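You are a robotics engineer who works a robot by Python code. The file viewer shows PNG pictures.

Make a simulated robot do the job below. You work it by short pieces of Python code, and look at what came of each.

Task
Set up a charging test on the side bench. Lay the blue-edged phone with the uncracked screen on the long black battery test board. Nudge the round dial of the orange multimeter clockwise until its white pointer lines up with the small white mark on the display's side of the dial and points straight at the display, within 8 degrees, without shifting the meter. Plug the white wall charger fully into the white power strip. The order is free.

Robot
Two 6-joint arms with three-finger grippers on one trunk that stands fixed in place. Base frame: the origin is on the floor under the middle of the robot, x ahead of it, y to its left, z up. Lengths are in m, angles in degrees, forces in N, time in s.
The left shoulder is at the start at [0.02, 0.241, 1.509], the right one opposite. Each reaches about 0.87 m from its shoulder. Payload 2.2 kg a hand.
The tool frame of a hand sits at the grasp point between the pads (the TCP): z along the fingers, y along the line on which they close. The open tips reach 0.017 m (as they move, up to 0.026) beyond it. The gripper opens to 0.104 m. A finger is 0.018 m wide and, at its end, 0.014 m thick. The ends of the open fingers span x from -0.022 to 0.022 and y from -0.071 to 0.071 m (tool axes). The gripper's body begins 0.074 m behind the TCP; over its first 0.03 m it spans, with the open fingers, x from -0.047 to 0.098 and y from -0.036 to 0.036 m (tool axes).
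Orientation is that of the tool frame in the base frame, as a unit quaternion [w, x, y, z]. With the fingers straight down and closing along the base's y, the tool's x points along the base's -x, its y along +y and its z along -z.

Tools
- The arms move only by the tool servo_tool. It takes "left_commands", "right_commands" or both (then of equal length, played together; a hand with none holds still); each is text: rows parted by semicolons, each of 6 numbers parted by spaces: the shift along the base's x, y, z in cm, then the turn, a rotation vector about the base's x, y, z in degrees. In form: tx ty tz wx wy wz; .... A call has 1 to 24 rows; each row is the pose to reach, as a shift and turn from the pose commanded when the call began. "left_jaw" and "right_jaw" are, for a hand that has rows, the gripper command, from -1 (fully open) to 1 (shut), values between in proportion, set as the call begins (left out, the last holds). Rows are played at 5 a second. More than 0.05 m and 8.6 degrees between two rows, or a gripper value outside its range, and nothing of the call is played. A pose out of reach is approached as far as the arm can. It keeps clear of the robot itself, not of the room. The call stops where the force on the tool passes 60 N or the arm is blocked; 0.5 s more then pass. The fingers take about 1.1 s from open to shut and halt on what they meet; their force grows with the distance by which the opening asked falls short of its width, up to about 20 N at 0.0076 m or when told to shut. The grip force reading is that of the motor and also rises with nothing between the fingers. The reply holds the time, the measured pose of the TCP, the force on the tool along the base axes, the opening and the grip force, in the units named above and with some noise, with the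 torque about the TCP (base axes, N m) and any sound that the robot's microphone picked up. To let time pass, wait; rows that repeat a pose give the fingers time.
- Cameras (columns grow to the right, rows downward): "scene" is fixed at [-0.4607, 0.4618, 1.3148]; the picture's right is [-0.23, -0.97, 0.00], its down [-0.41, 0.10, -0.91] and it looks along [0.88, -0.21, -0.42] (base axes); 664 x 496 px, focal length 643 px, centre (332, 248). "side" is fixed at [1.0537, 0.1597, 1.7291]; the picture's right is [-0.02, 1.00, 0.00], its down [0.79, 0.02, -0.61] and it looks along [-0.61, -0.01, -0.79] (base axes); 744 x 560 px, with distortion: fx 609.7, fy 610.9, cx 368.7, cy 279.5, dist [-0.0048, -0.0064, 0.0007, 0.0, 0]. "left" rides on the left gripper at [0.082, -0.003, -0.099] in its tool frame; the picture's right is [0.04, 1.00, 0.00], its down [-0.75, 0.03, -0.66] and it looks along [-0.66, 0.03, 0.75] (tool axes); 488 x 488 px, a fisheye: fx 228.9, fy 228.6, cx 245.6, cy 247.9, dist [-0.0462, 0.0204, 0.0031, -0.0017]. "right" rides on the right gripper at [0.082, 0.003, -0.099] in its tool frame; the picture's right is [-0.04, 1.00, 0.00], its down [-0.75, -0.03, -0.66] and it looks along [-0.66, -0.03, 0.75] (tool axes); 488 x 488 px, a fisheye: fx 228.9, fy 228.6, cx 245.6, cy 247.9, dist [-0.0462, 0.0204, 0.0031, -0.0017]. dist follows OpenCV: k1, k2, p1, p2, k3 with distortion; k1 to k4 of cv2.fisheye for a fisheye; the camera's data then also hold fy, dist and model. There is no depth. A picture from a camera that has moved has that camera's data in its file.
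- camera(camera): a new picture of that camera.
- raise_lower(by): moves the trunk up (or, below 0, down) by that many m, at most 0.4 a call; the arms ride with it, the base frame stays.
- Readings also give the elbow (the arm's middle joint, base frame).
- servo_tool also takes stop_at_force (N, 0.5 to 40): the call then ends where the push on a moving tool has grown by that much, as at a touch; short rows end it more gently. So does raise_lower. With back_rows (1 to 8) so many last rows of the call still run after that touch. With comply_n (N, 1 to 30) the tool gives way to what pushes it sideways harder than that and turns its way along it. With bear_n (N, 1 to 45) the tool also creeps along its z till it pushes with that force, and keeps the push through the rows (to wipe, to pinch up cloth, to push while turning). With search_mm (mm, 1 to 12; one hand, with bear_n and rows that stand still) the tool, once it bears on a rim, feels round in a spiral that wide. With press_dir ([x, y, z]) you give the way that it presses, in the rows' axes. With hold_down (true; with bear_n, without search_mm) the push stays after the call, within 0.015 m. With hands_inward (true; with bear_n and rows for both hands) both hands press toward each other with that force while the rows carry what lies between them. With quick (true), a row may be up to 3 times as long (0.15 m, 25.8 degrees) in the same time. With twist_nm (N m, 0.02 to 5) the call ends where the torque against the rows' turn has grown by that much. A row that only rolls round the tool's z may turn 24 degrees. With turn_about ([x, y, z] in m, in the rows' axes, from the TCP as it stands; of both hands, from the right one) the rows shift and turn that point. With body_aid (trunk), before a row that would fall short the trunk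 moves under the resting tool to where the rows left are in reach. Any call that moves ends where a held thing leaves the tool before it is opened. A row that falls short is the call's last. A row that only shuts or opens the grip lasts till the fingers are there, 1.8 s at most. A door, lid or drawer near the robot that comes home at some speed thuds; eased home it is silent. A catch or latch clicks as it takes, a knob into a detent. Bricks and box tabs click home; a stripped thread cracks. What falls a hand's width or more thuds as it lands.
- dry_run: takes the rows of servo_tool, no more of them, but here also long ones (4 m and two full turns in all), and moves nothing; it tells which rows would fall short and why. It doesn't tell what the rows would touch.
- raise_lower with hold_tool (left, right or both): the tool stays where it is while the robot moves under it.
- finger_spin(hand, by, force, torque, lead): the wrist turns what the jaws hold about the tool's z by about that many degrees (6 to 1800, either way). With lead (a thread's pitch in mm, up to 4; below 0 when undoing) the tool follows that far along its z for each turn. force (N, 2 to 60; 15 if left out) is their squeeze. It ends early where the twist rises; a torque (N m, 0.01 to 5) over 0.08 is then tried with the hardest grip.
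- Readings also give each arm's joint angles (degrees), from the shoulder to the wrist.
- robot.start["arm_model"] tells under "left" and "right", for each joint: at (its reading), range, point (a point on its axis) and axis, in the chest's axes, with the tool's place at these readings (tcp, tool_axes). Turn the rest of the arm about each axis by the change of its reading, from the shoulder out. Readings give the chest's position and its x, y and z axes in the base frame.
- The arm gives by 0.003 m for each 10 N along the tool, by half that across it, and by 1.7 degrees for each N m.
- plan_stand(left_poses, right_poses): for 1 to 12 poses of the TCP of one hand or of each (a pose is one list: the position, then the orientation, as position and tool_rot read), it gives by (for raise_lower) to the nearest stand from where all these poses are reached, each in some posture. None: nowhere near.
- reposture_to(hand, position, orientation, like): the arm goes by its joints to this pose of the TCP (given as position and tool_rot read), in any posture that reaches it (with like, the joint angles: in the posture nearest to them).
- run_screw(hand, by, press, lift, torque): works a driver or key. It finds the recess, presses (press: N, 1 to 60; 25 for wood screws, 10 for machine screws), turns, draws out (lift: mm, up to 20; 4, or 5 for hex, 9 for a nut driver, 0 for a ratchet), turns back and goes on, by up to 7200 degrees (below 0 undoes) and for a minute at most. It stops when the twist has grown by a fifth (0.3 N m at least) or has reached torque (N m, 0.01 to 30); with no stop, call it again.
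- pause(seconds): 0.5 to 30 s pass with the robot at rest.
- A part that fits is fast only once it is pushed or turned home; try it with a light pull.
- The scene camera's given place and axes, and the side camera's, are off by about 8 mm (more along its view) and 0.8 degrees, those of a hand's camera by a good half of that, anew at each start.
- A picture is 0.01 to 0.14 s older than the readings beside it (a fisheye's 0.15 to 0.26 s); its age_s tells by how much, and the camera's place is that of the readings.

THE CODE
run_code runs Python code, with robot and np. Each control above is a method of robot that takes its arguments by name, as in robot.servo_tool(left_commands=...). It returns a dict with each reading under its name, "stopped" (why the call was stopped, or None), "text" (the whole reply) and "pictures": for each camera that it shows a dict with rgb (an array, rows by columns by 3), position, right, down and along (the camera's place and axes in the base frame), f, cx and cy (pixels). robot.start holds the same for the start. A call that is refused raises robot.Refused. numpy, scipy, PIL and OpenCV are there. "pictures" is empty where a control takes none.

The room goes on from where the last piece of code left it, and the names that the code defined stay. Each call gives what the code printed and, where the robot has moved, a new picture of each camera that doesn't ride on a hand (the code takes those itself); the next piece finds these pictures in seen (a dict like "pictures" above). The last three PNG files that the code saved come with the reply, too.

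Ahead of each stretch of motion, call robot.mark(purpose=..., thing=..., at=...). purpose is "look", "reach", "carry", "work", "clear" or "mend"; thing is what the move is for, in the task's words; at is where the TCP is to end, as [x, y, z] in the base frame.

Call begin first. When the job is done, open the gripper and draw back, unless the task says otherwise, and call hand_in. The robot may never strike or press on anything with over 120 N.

Request:
begin()

```text
The code runs in /workdir/runs/start0.
time_s: 0.0
left_position: [0.3357, 0.4795, 1.0791]
left_tool_rot: [0.0, -0.001, 1.0, -0.001]
left_contact_force: [0.1, 0.4, -0.6]
left_moment: [0.01, -0.02, 0.0]
left_finger_gap: 0.104
left_grasp_force: 0.0
left_joint angles: [-8.4, 54.9, 0.0, 104.7, 54.0, -90.1, 11.9]
left_elbow: [0.02, 0.5228, 1.3081]
right_position: [0.5157, -0.2415, 1.1169]
right_tool_rot: [0.0, 0.0, 1.0, 0.0]
right_contact_force: [0.0, -0.5, 0.2]
right_moment: [0.03, 0.03, 0.03]
right_finger_gap: 0.1041
right_grasp_force: 0.2
right_joint angles: [29.3, 0.0, 0.0, 85.5, 0.0, -114.7, 0.0]
right_elbow: [0.2147, -0.2393, 1.2225]
trunk travel left (down, up): [-0.701, 0.041]
chest position: [-0.0001, -0.0007, 1.5088]
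chest axes: [[1.0, 0.0, -0.0007], [0.0, 1.0, -0.0002], [0.0007, 0.0002, 1.0]]
at 0 s; pictures: scene, side
```

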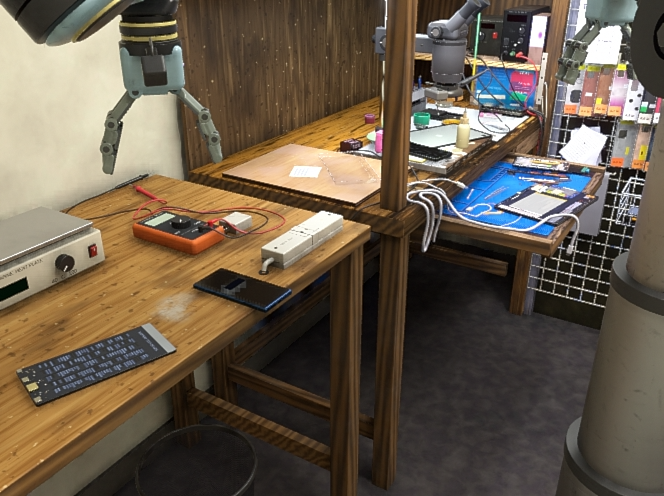

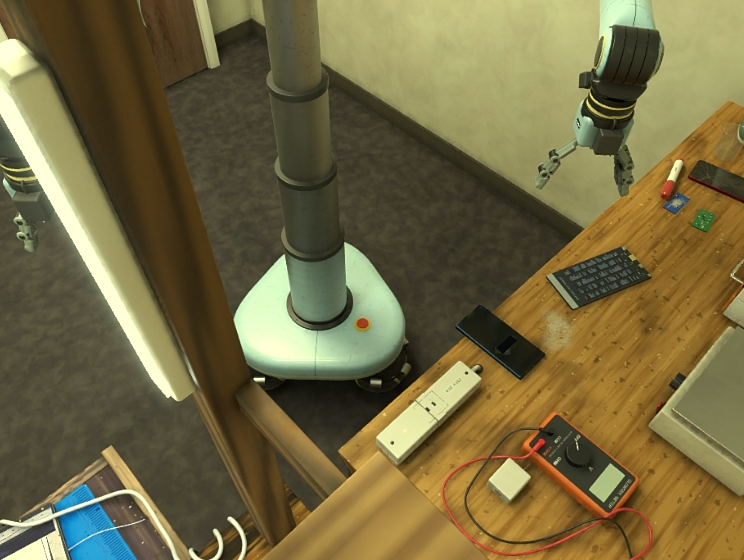

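```python
from PIL import Image
import cv2, json
st=robot.start
print(st.keys())
print(st['text'])
print(st['arm_model'])
P={}
for c in ['scene','side','left','right']:
    r=robot.camera(camera=c)
    P[c]=r['pictures'][c]
    print(c,{k:v for k,v in P[c].items() if k!='rgb'})
def crop(p,box,s,name):
    im=Image.fromarray(p['rgb'] if isinstance(p,dict) else p).crop(box)
    im=im.resize((int(im.width*s),int(im.height*s)),Image.LANCZOS); im.save(name); return im
crop(P['side'],(340,220,700,560),3.5,'a.png')
crop(P['scene'],(0,160,380,420),3.5,'b.png')
crop(P['left'],(0,0,488,488),2,'c.png')
```

```text
dict_keys(['stopped', 'text', 'time_s', 'left_position', 'left_tool_rot', 'left_contact_force', 'left_moment', 'left_finger_gap', 'left_grasp_force', 'left_joint angles', 'left_elbow', 'right_position', 'right_tool_rot', 'right_contact_force', 'right_moment', 'right_finger_gap', 'right_grasp_force', 'right_joint angles', 'right_elbow', 'trunk travel left (down, up)', 'chest position', 'chest axes', 'pictures', 'arm_model'])
time_s: 0.0
left_position: [0.3357, 0.4795, 1.0791]
left_tool_rot: [0.0, -0.001, 1.0, -0.001]
left_contact_force: [0.1, 0.4, -0.6]
left_moment: [0.01, -0.02, 0.0]
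left_finger_gap: 0.104
left_grasp_force: 0.0
left_joint angles: [-8.4, 54.9, 0.0, 104.7, 54.0, -90.1, 11.9]
left_elbow: [0.02, 0.5228, 1.3081]
right_position: [0.5157, -0.2415, 1.1169]
right_tool_rot: [0.0, 0.0, 1.0, 0.0]
right_contact_force: [0.0, -0.5, 0.2]
right_moment: [0.03, 0.03, 0.03]
right_finger_gap: 0.1041
right_grasp_force: 0.2
right_joint angles: [29.3, 0.0, 0.0, 85.5, 0.0, -114.7, 0.0]
right_elbow: [0.2147, -0.2393, 1.2225]
trunk travel left (down, up): [-0.701, 0.041]
chest position: [-0.0001, -0.0007, 1.5088]
chest axes: [[1.0, 0.0, -0.0007], [0.0, 1.0, -0.0002], [0.0007, 0.0002, 1.0]]
{'left': {'at': [-8.44, 54.9, 0.0, 104.65, 54.01, -90.08, 11.94], 'range': [[-66.0, 170.0], [-23.0, 147.0], [0.0, 0.0], [2.0, 144.0], [-164.0, 164.0], [-115.0, 115.0], [-172.0, 172.0]], 'point': [[0.0195, 0.17, 0.0003], [0.0195, 0.2409, 0.0003], [0.0109, 0.3252, -0.0583], [0.0207, 0.5218, -0.1993], [0.125, 0.5249, -0.217], [0.3358, 0.4803, -0.2166], [0.3358, 0.4803, -0.2716]], 'axis': [[0.0, -1.0, -0.0002], [0.9892, 0.0, -0.1465], [0.0, 0.0, 0.0], [-0.1199, -0.5749, -0.8094], [-0.9784, 0.2069, -0.0021], [-0.2069, -0.9784, -0.0004], [-0.0007, -0.0002, 1.0]], 'slides': [False, False, False, False, False, False, False], 'tcp': [0.3359, 0.4803, -0.4287], 'tool_axes': [[-1.0, 0.0, -0.0007], [0.0, 1.0, 0.0002], [0.0007, 0.0002, -1.0]]}, 'right': {'at': [29.28, 0.0, 0.0, 85.47, 0.0, -114.72, 0.0], 'range': [[-66.0, 170.0], [-23.0, 147.0], [0.0, 0.0], [2.0, 144.0], [-164.0, 164.0], [-115.0, 115.0], [-172.0, 172.0]], 'point': [[0.0195, -0.1705, 0.0002], [0.0195, -0.2414, 0.0002], [0.0699, -0.2414, -0.0896], [0.214, -0.2414, -0.2842], [0.3188, -0.2414, -0.2693], [0.5144, -0.2414, -0.1791], [0.5145, -0.2414, -0.2341]], 'axis': [[0.0, -1.0, -0.0002], [-0.8721, 0.0001, -0.4894], [0.0, 0.0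, 0.0], [0.0, -1.0, -0.0002], [0.908, -0.0001, 0.4189], [0.0, -1.0, -0.0001], [0.0009, 0.0001, -1.0]], 'slides': [False, False, False, False, False, False, False], 'tcp': [0.5146, -0.2414, -0.3913], 'tool_axes': [[-1.0, 0.0, -0.0009], [0.0, 1.0, 0.0001], [0.0009, 0.0001, -1.0]]}}
scene {'position': array([-0.4607,  0.4618,  1.3148]), 'right': array([-0.2344, -0.9721,  0.    ]), 'down': array([-0.4109,  0.0991, -0.9063]), 'along': array([ 0.8811, -0.2124, -0.4226]), 'f': 643.4, 'cx': 332.0, 'cy': 248.0, 'age_s': 0.022}
side {'position': array([1.0537, 0.1597, 1.7291]), 'right': array([-0.0242,  0.9997,  0.    ]), 'down': array([ 0.7892,  0.0191, -0.6138]), 'along': array([-0.6136, -0.0148, -0.7894]), 'f': 609.7, 'cx': 368.7, 'cy': 279.5, 'fy': 610.9, 'dist': array([-0.0048, -0.0064,  0.0007,  0.    ,  0.    ]), 'model': 'radial', 'age_s': 0.019}
left {'position': array([0.2555, 0.4762, 1.1784]), 'right': array([-0.0396,  0.9992, -0.0017]), 'down': array([0.7541, 0.031 , 0.656 ]), 'along': array([ 0.6555,  0.0248, -0.7547]), 'f': 228.9, 'cx': 245.6, 'cy': 247.9, 'fy': 228.6, 'dist': array([-0.0462,  0.0204,  0.0031, -0.0017]), 'model': 'fisheye', 'age_s': 0.202}
right {'position': array([ 0.4321, -0.2376,  1.2153]), 'right': array([ 3.960e-02,  9.992e-01, -1.000e-04]), 'down': array([ 0.7538, -0.0298,  0.6565]), 'along': array([ 0.656 , -0.0261, -0.7544]), 'f': 228.9, 'cx': 245.6, 'cy': 247.9, 'fy': 228.6, 'dist': array([-0.0462,  0.0204,  0.0031, -0.0017]), 'model': 'fisheye', 'age_s': 0.261}
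at 0 s; pictures: a.png, b.png, c.png
```

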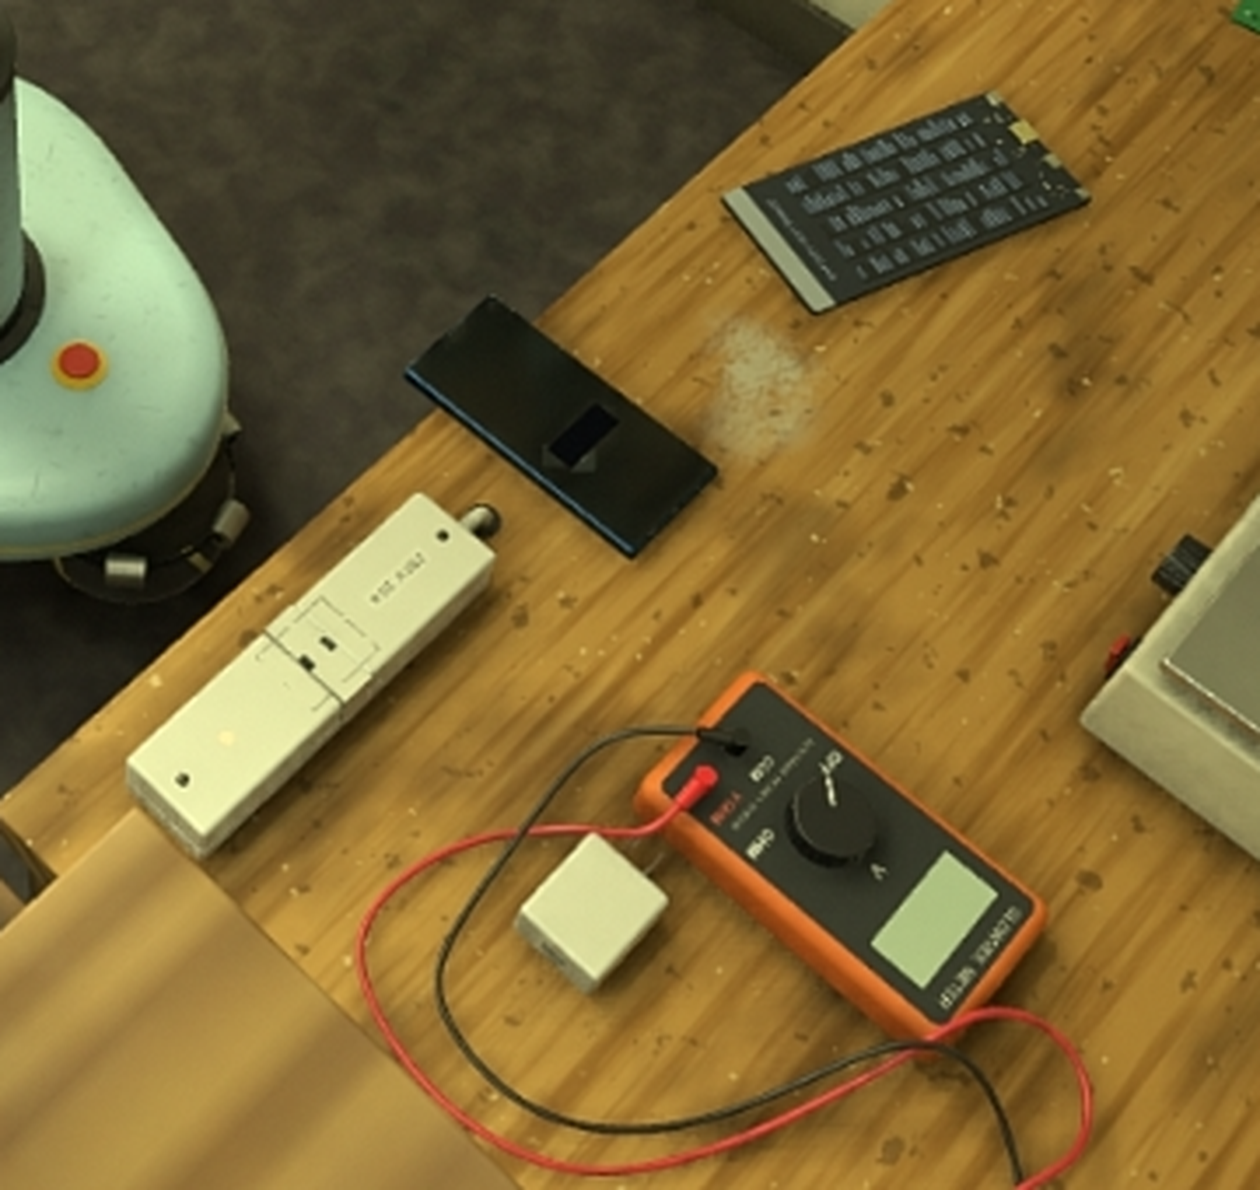

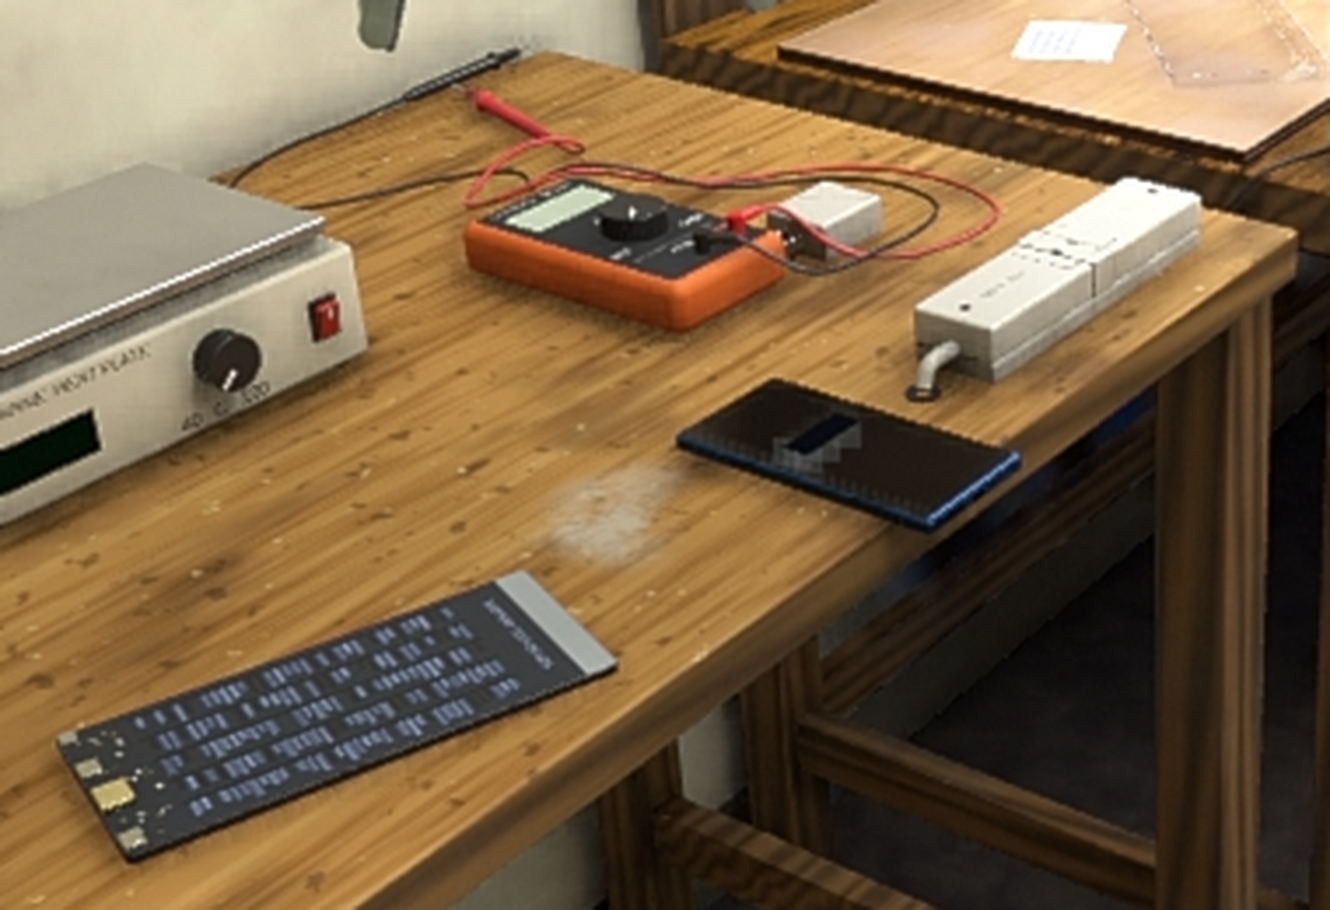

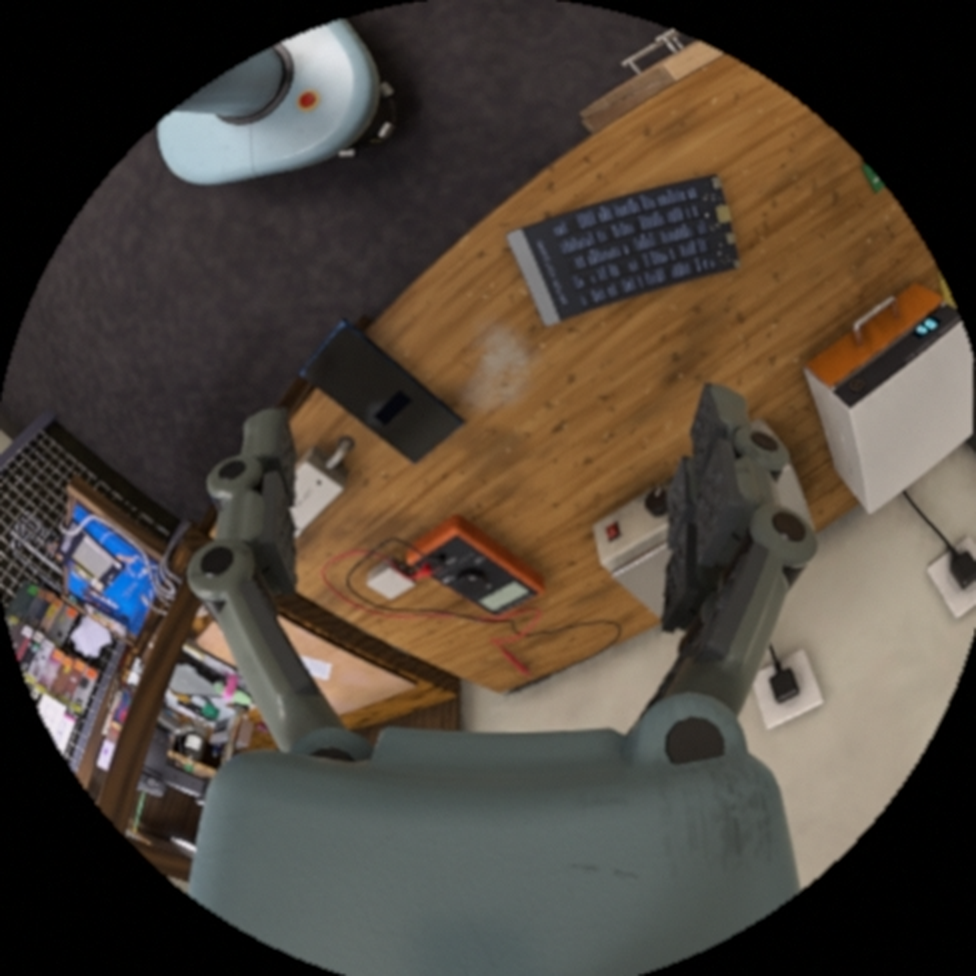

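```python
def avg(c,n=8):
    ps=[robot.camera(camera=c)['pictures'][c] for _ in range(n)]
    p=dict(ps[-1]); p['rgb']=np.mean([q['rgb'].astype(float) for q in ps],0).round().astype(np.uint8)
    for k in ['position','right','down','along']:
        p[k]=np.mean([q[k] for q in ps],0)
    return p
for c in P: P[c]=avg(c)
P0=dict(P)
crop(P['side'],(624,90,744,250),7,'a.png')
crop(P['side'],(440,290,560,390),8,'b.png')
crop(P['right'],(0,0,488,488),2,'c.png')
```

```text
at 0 s; pictures: a.png, b.png, c.png
```

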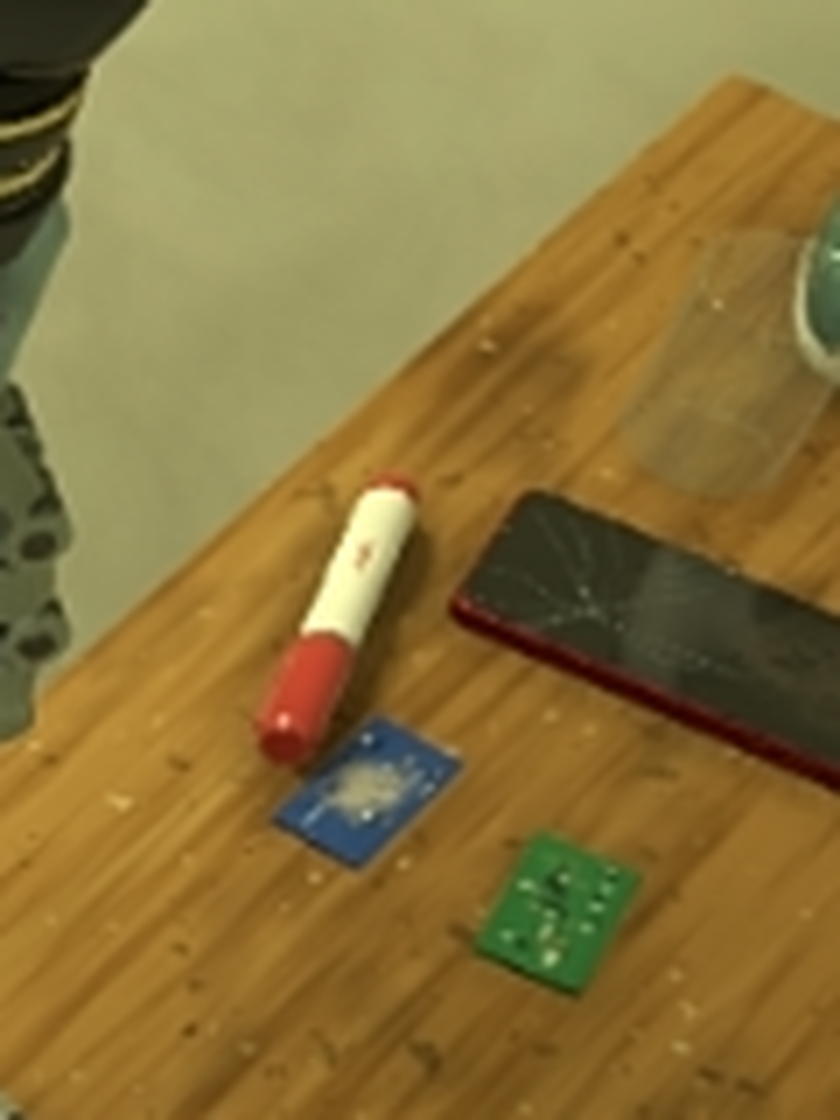

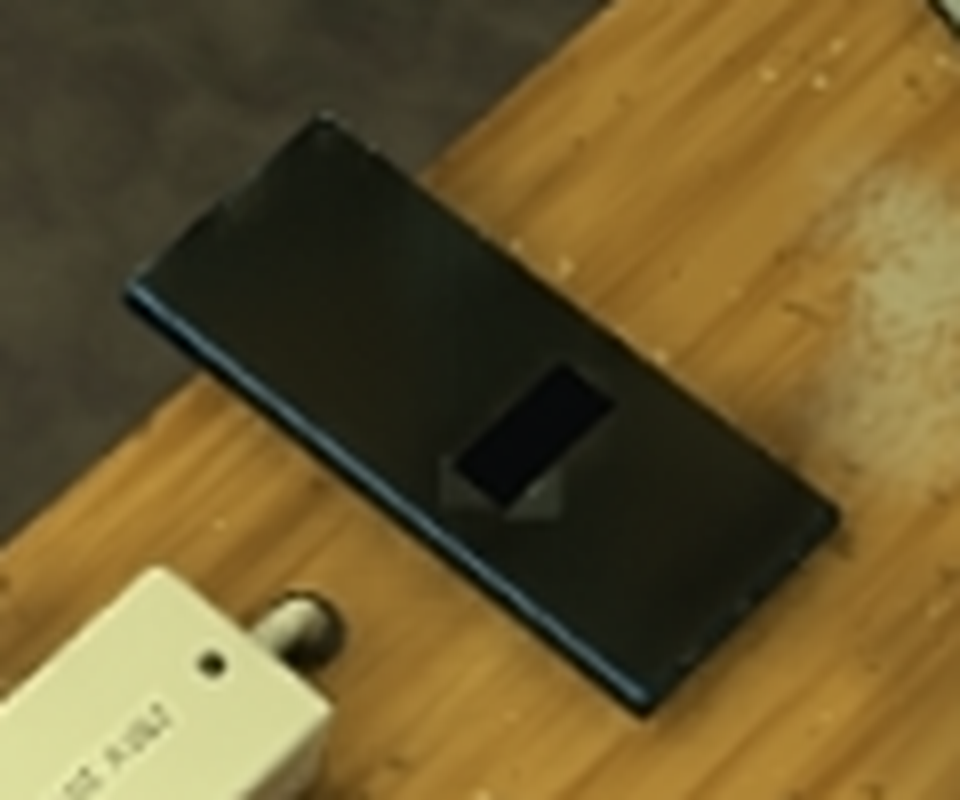

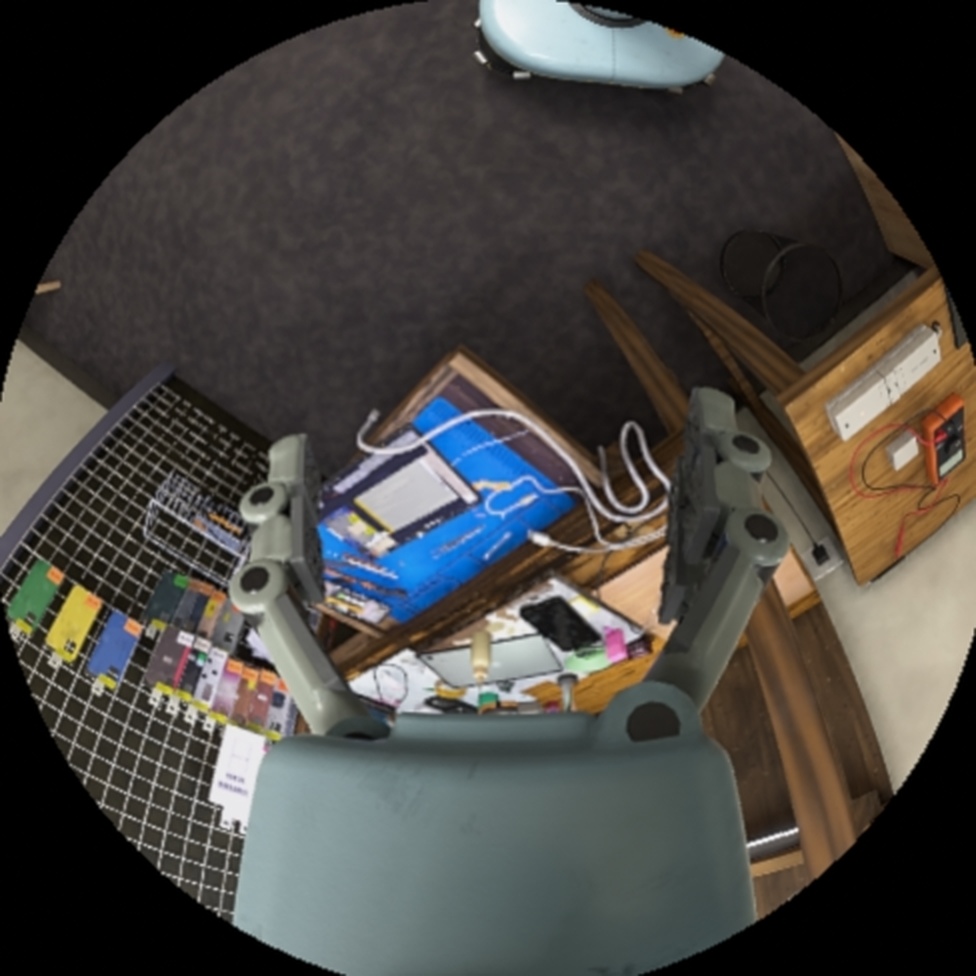

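```python
from PIL import ImageDraw
from scipy.spatial.transform import Rotation as Rot
from scipy.optimize import least_squares
np.set_printoptions(precision=4,suppress=True,linewidth=160)
def Rc(p):
    M=np.array([p['right'],p['down'],p['along']],float)
    u,s,vt=np.linalg.svd(M); return u@vt
def proj(p,X):
    X=np.atleast_2d(np.array(X,float)); Y=(X-p['position'])@Rc(p).T
    f=p['f']; fy=p.get('fy',f)
    m=p.get('model')
    if m=='fisheye':
        r=np.hypot(Y[:,0],Y[:,1]); th=np.arctan2(r,Y[:,2]); k=p['dist']
        td=th*(1+k[0]*th**2+k[1]*th**4+k[2]*th**6+k[3]*th**8)
        x=Y[:,0]/np.maximum(r,1e-12)*td; y=Y[:,1]/np.maximum(r,1e-12)*td
    else:
        x=Y[:,0]/Y[:,2]; y=Y[:,1]/Y[:,2]
        if m=='radial':
            k1,k2,p1,p2,k3=p['dist']; r2=x*x+y*y; g=1+k1*r2+k2*r2**2+k3*r2**3
            x,y=x*g+2*p1*x*y+p2*(r2+2*x*x), y*g+p1*(r2+2*y*y)+2*p2*x*y
    return np.stack([f*x+p['cx'],fy*y+p['cy']],1)
def ray(p,uv):
    f=p['f']; fy=p.get('fy',f); x=(uv[0]-p['cx'])/f; y=(uv[1]-p['cy'])/fy; m=p.get('model')
    if m=='fisheye':
        td=np.hypot(x,y); th=td; k=p['dist']
        for _ in range(30): th=td/(1+k[0]*th**2+k[1]*th**4+k[2]*th**6+k[3]*th**8)
        d=np.array([x/td*np.sin(th),y/td*np.sin(th),np.cos(th)])
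    else:
        if m=='radial':
            k1,k2,p1,p2,k3=p['dist']; x0,y0=x,y
            for _ in range(20):
                r2=x*x+y*y; g=1+k1*r2+k2*r2**2+k3*r2**3
                x,y=(x0-2*p1*x*y-p2*(r2+2*x*x))/g,(y0-p1*(r2+2*y*y)-2*p2*x*y)/g
        d=np.array([x,y,1.]); d/=np.linalg.norm(d)
    return np.array(p['position'],float), Rc(p).T@d
def onz(p,uv,z):
    o,d=ray(p,uv); return o+d*(z-o[2])/d[2]
def tri(obs):
    A=np.zeros((3,3)); b=np.zeros(3); rs=[ray(p,uv) for p,uv in obs]
    for o,d in rs:
        M=np.eye(3)-np.outer(d,d); A+=M; b+=M@o
    X=np.linalg.solve(A,b)
    return X,np.array([np.linalg.norm(np.cross(X-o,d)) for o,d in rs])
def gcrop(p,box,s,name,step=10,gamma=1.0,pts=None,grid=True):
    a=p['rgb'] if isinstance(p,dict) else p
    if gamma!=1: a=(255*(a/255.)**gamma).astype(np.uint8)
    im=Image.fromarray(a).crop(box); im=im.resize((int(im.width*s),int(im.height*s)),Image.BICUBIC)
    d=ImageDraw.Draw(im)
    for u in range((box[0]//step+1)*step,box[2],step):
        X=(u+.5-box[0])*s; d.line([X,0,X,8],fill=(0,255,255)); d.text((X+2,8),str(u),fill=(0,255,255))
        for v in range((box[1]//step+1)*step,box[3],step):
            Y=(v+.5-box[1])*s
            if grid: d.rectangle([X-1,Y-1,X,Y],fill=(0,255,255))
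    for v in range((box[1]//step+1)*step,box[3],step):
        Y=(v+.5-box[1])*s; d.line([0,Y,8,Y],fill=(0,255,255)); d.text((10,Y-5),str(v),fill=(0,255,255))
    if pts is not None:
        for u,v in pts:
            X=(u+.5-box[0])*s;Y=(v+.5-box[1])*s; d.line([X-5,Y,X+5,Y],fill=(255,0,255)); d.line([X,Y-5,X,Y+5],fill=(255,0,255))
    im.save(name)
def cp(box,s,x,y): return (box[0]+x/s-.5, box[1]+y/s-.5)
gcrop(P['side'],(365,345,545,525),6,'a.png')
gcrop(P['scene'],(180,190,360,320),7,'b.png')
gcrop(P['left'],(130,140,290,330),6,'c.png')
```

```text
at 0 s; pictures: a.png, b.png, c.png
```

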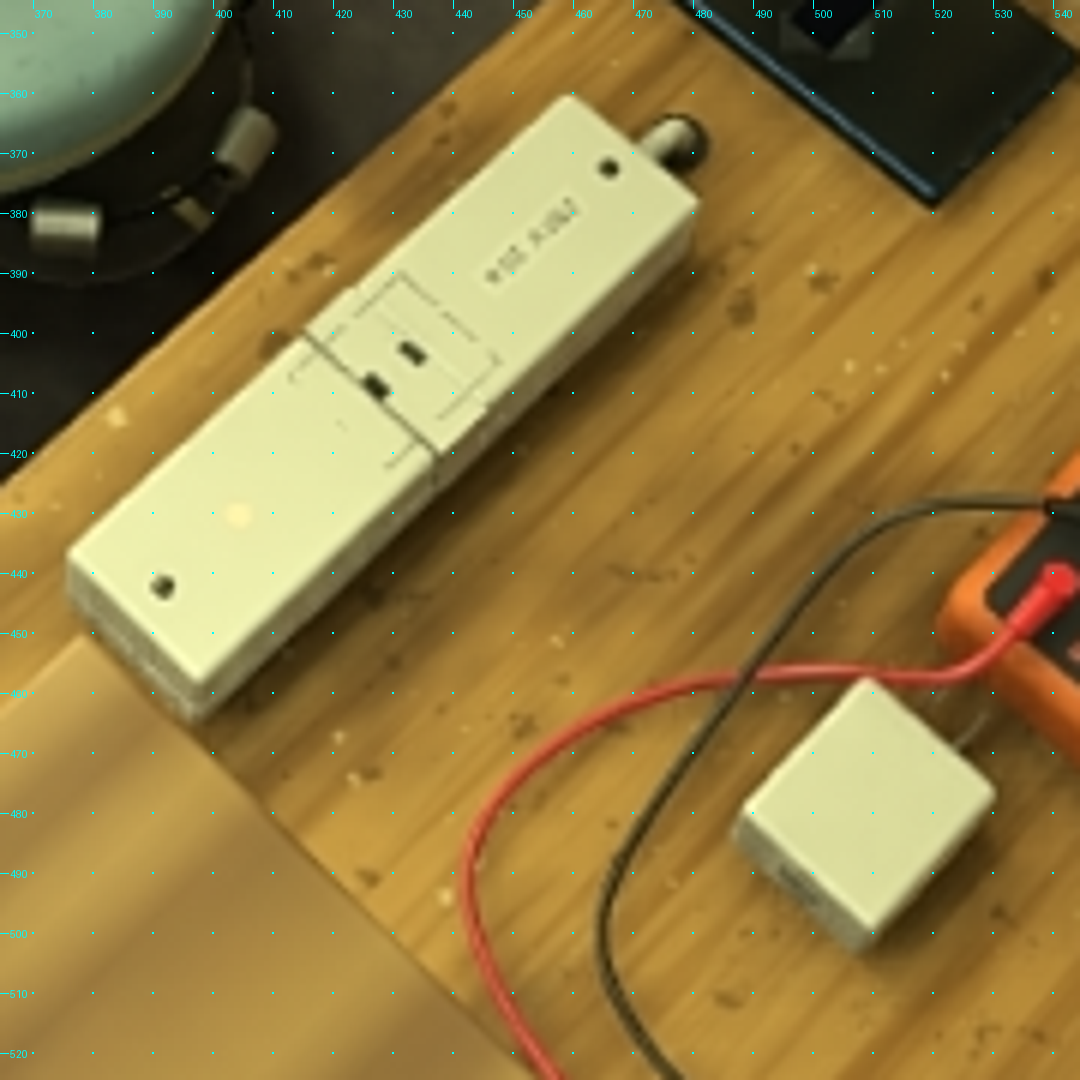

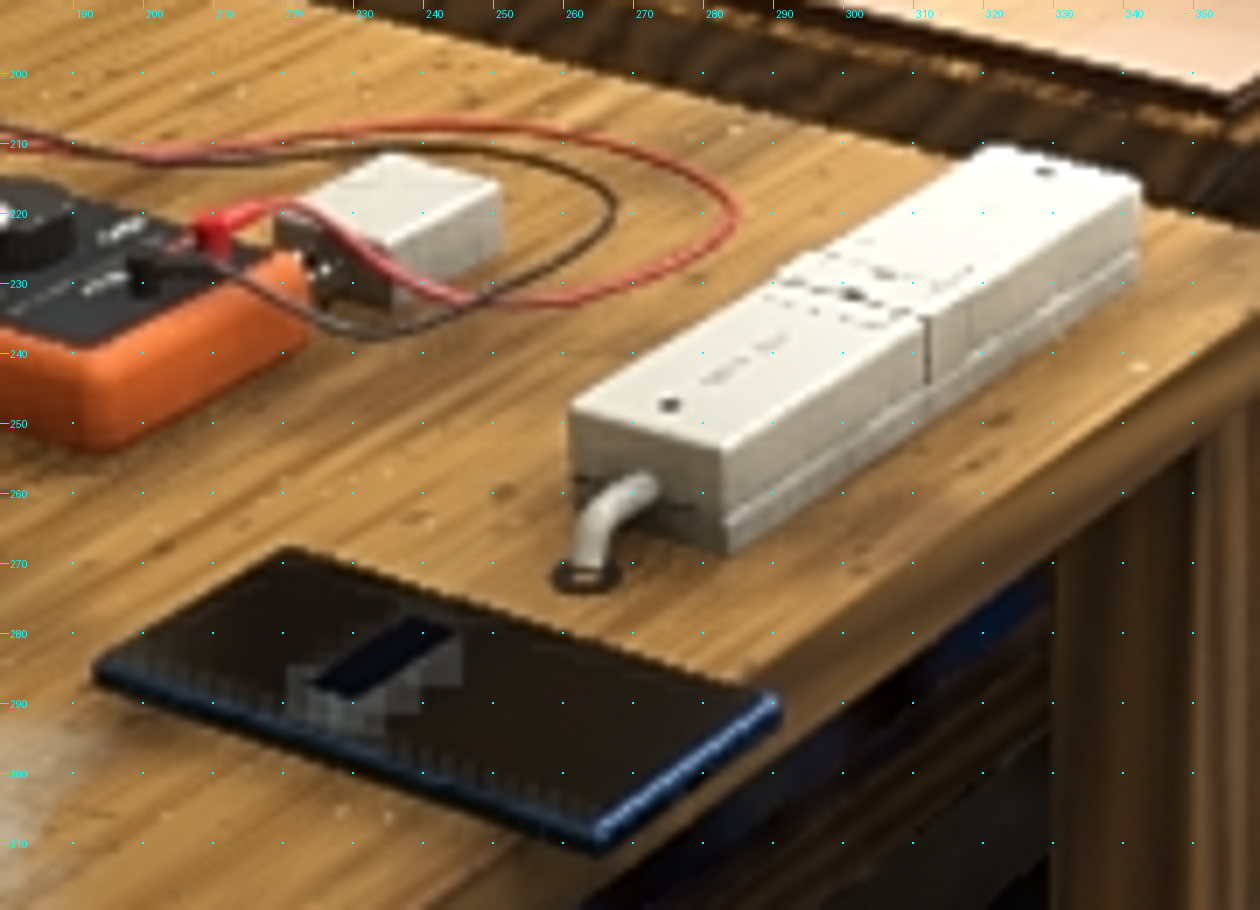

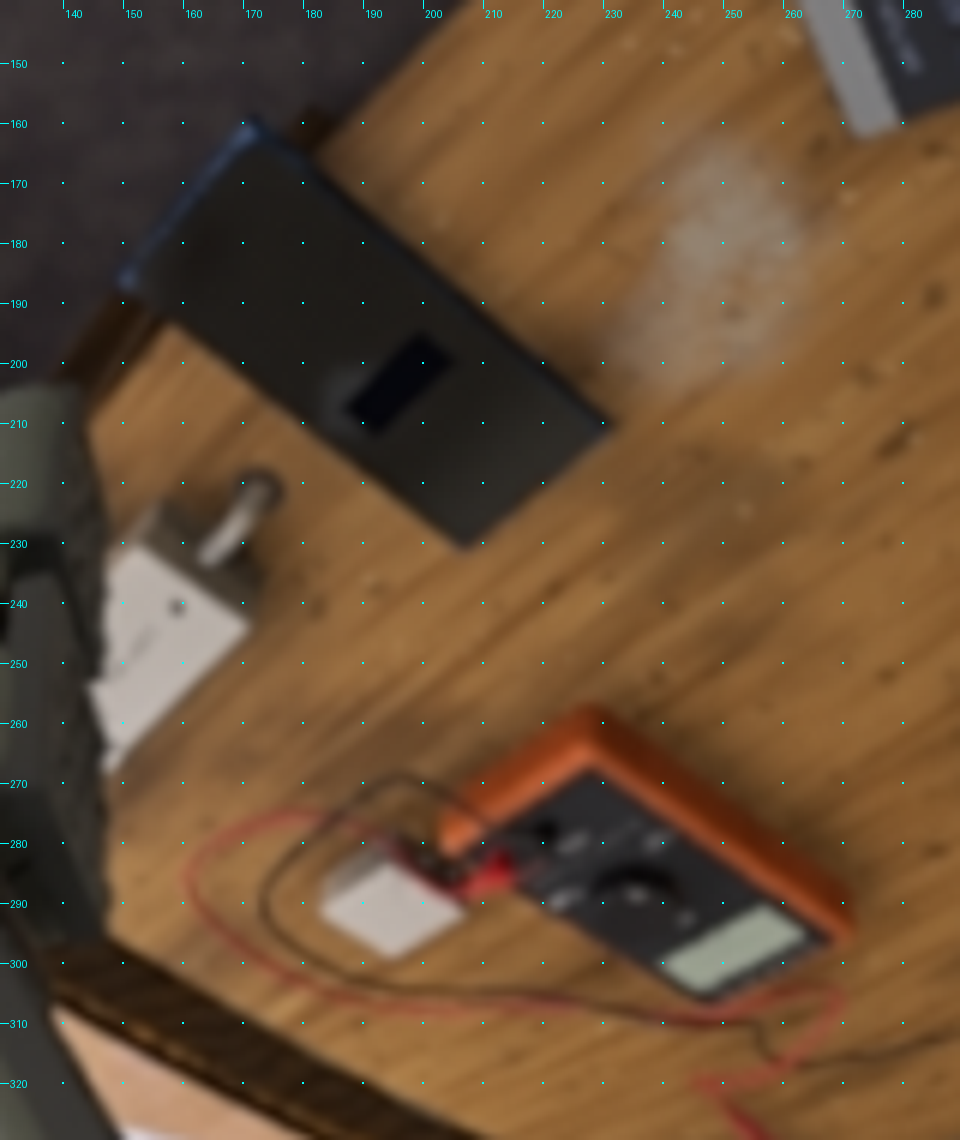

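```python
gcrop(P['side'],(535,235,665,320),8,'a.png')
gcrop(P['scene'],(5,310,190,415),6,'b.png')
gcrop(P['left'],(245,75,385,175),7,'c.png')
```

```text
at 0 s; pictures: a.png, b.png, c.png
```

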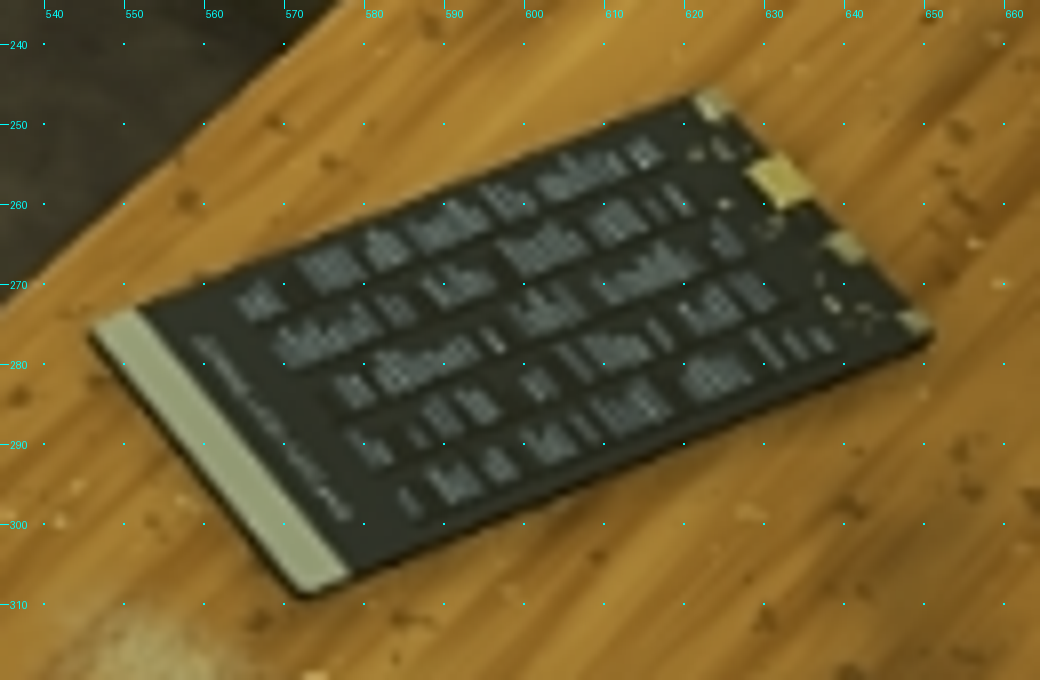

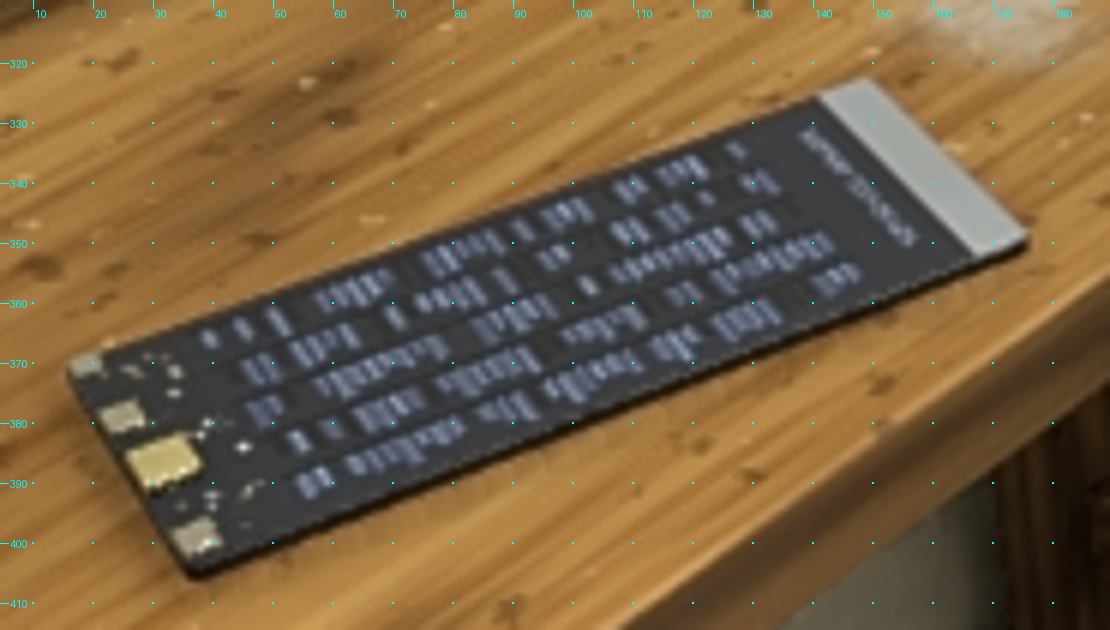

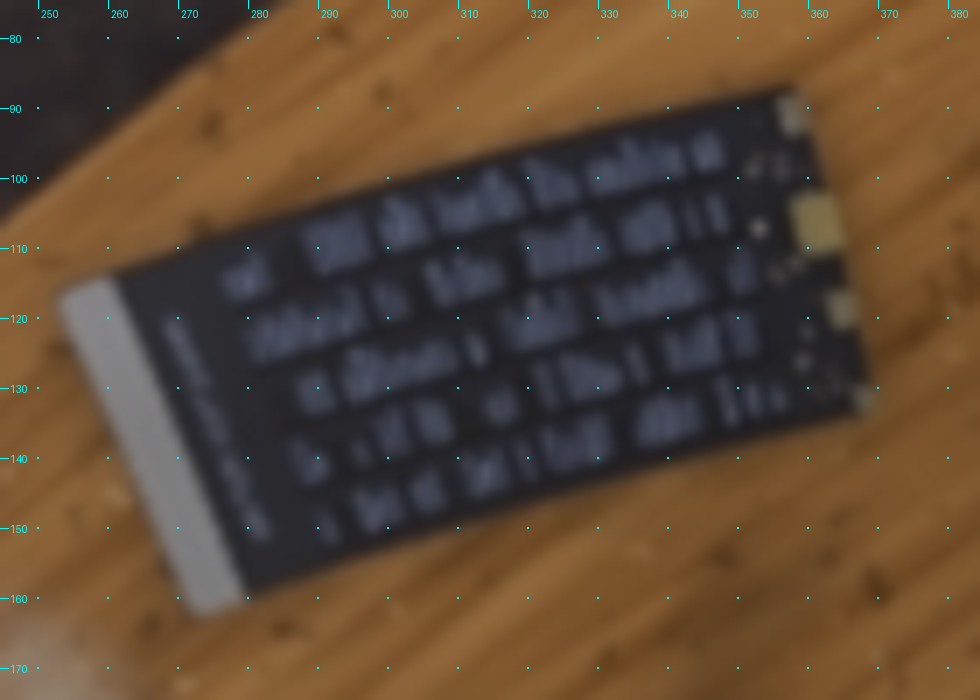

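```python
gcrop(P['side'],(480,405,650,530),7,'a.png')
gcrop(P['scene'],(125,195,265,265),9,'b.png')
gcrop(P['right'],(385,140,488,270),8,'c.png')
```

```text
at 0 s; pictures: a.png, b.png, c.png
```

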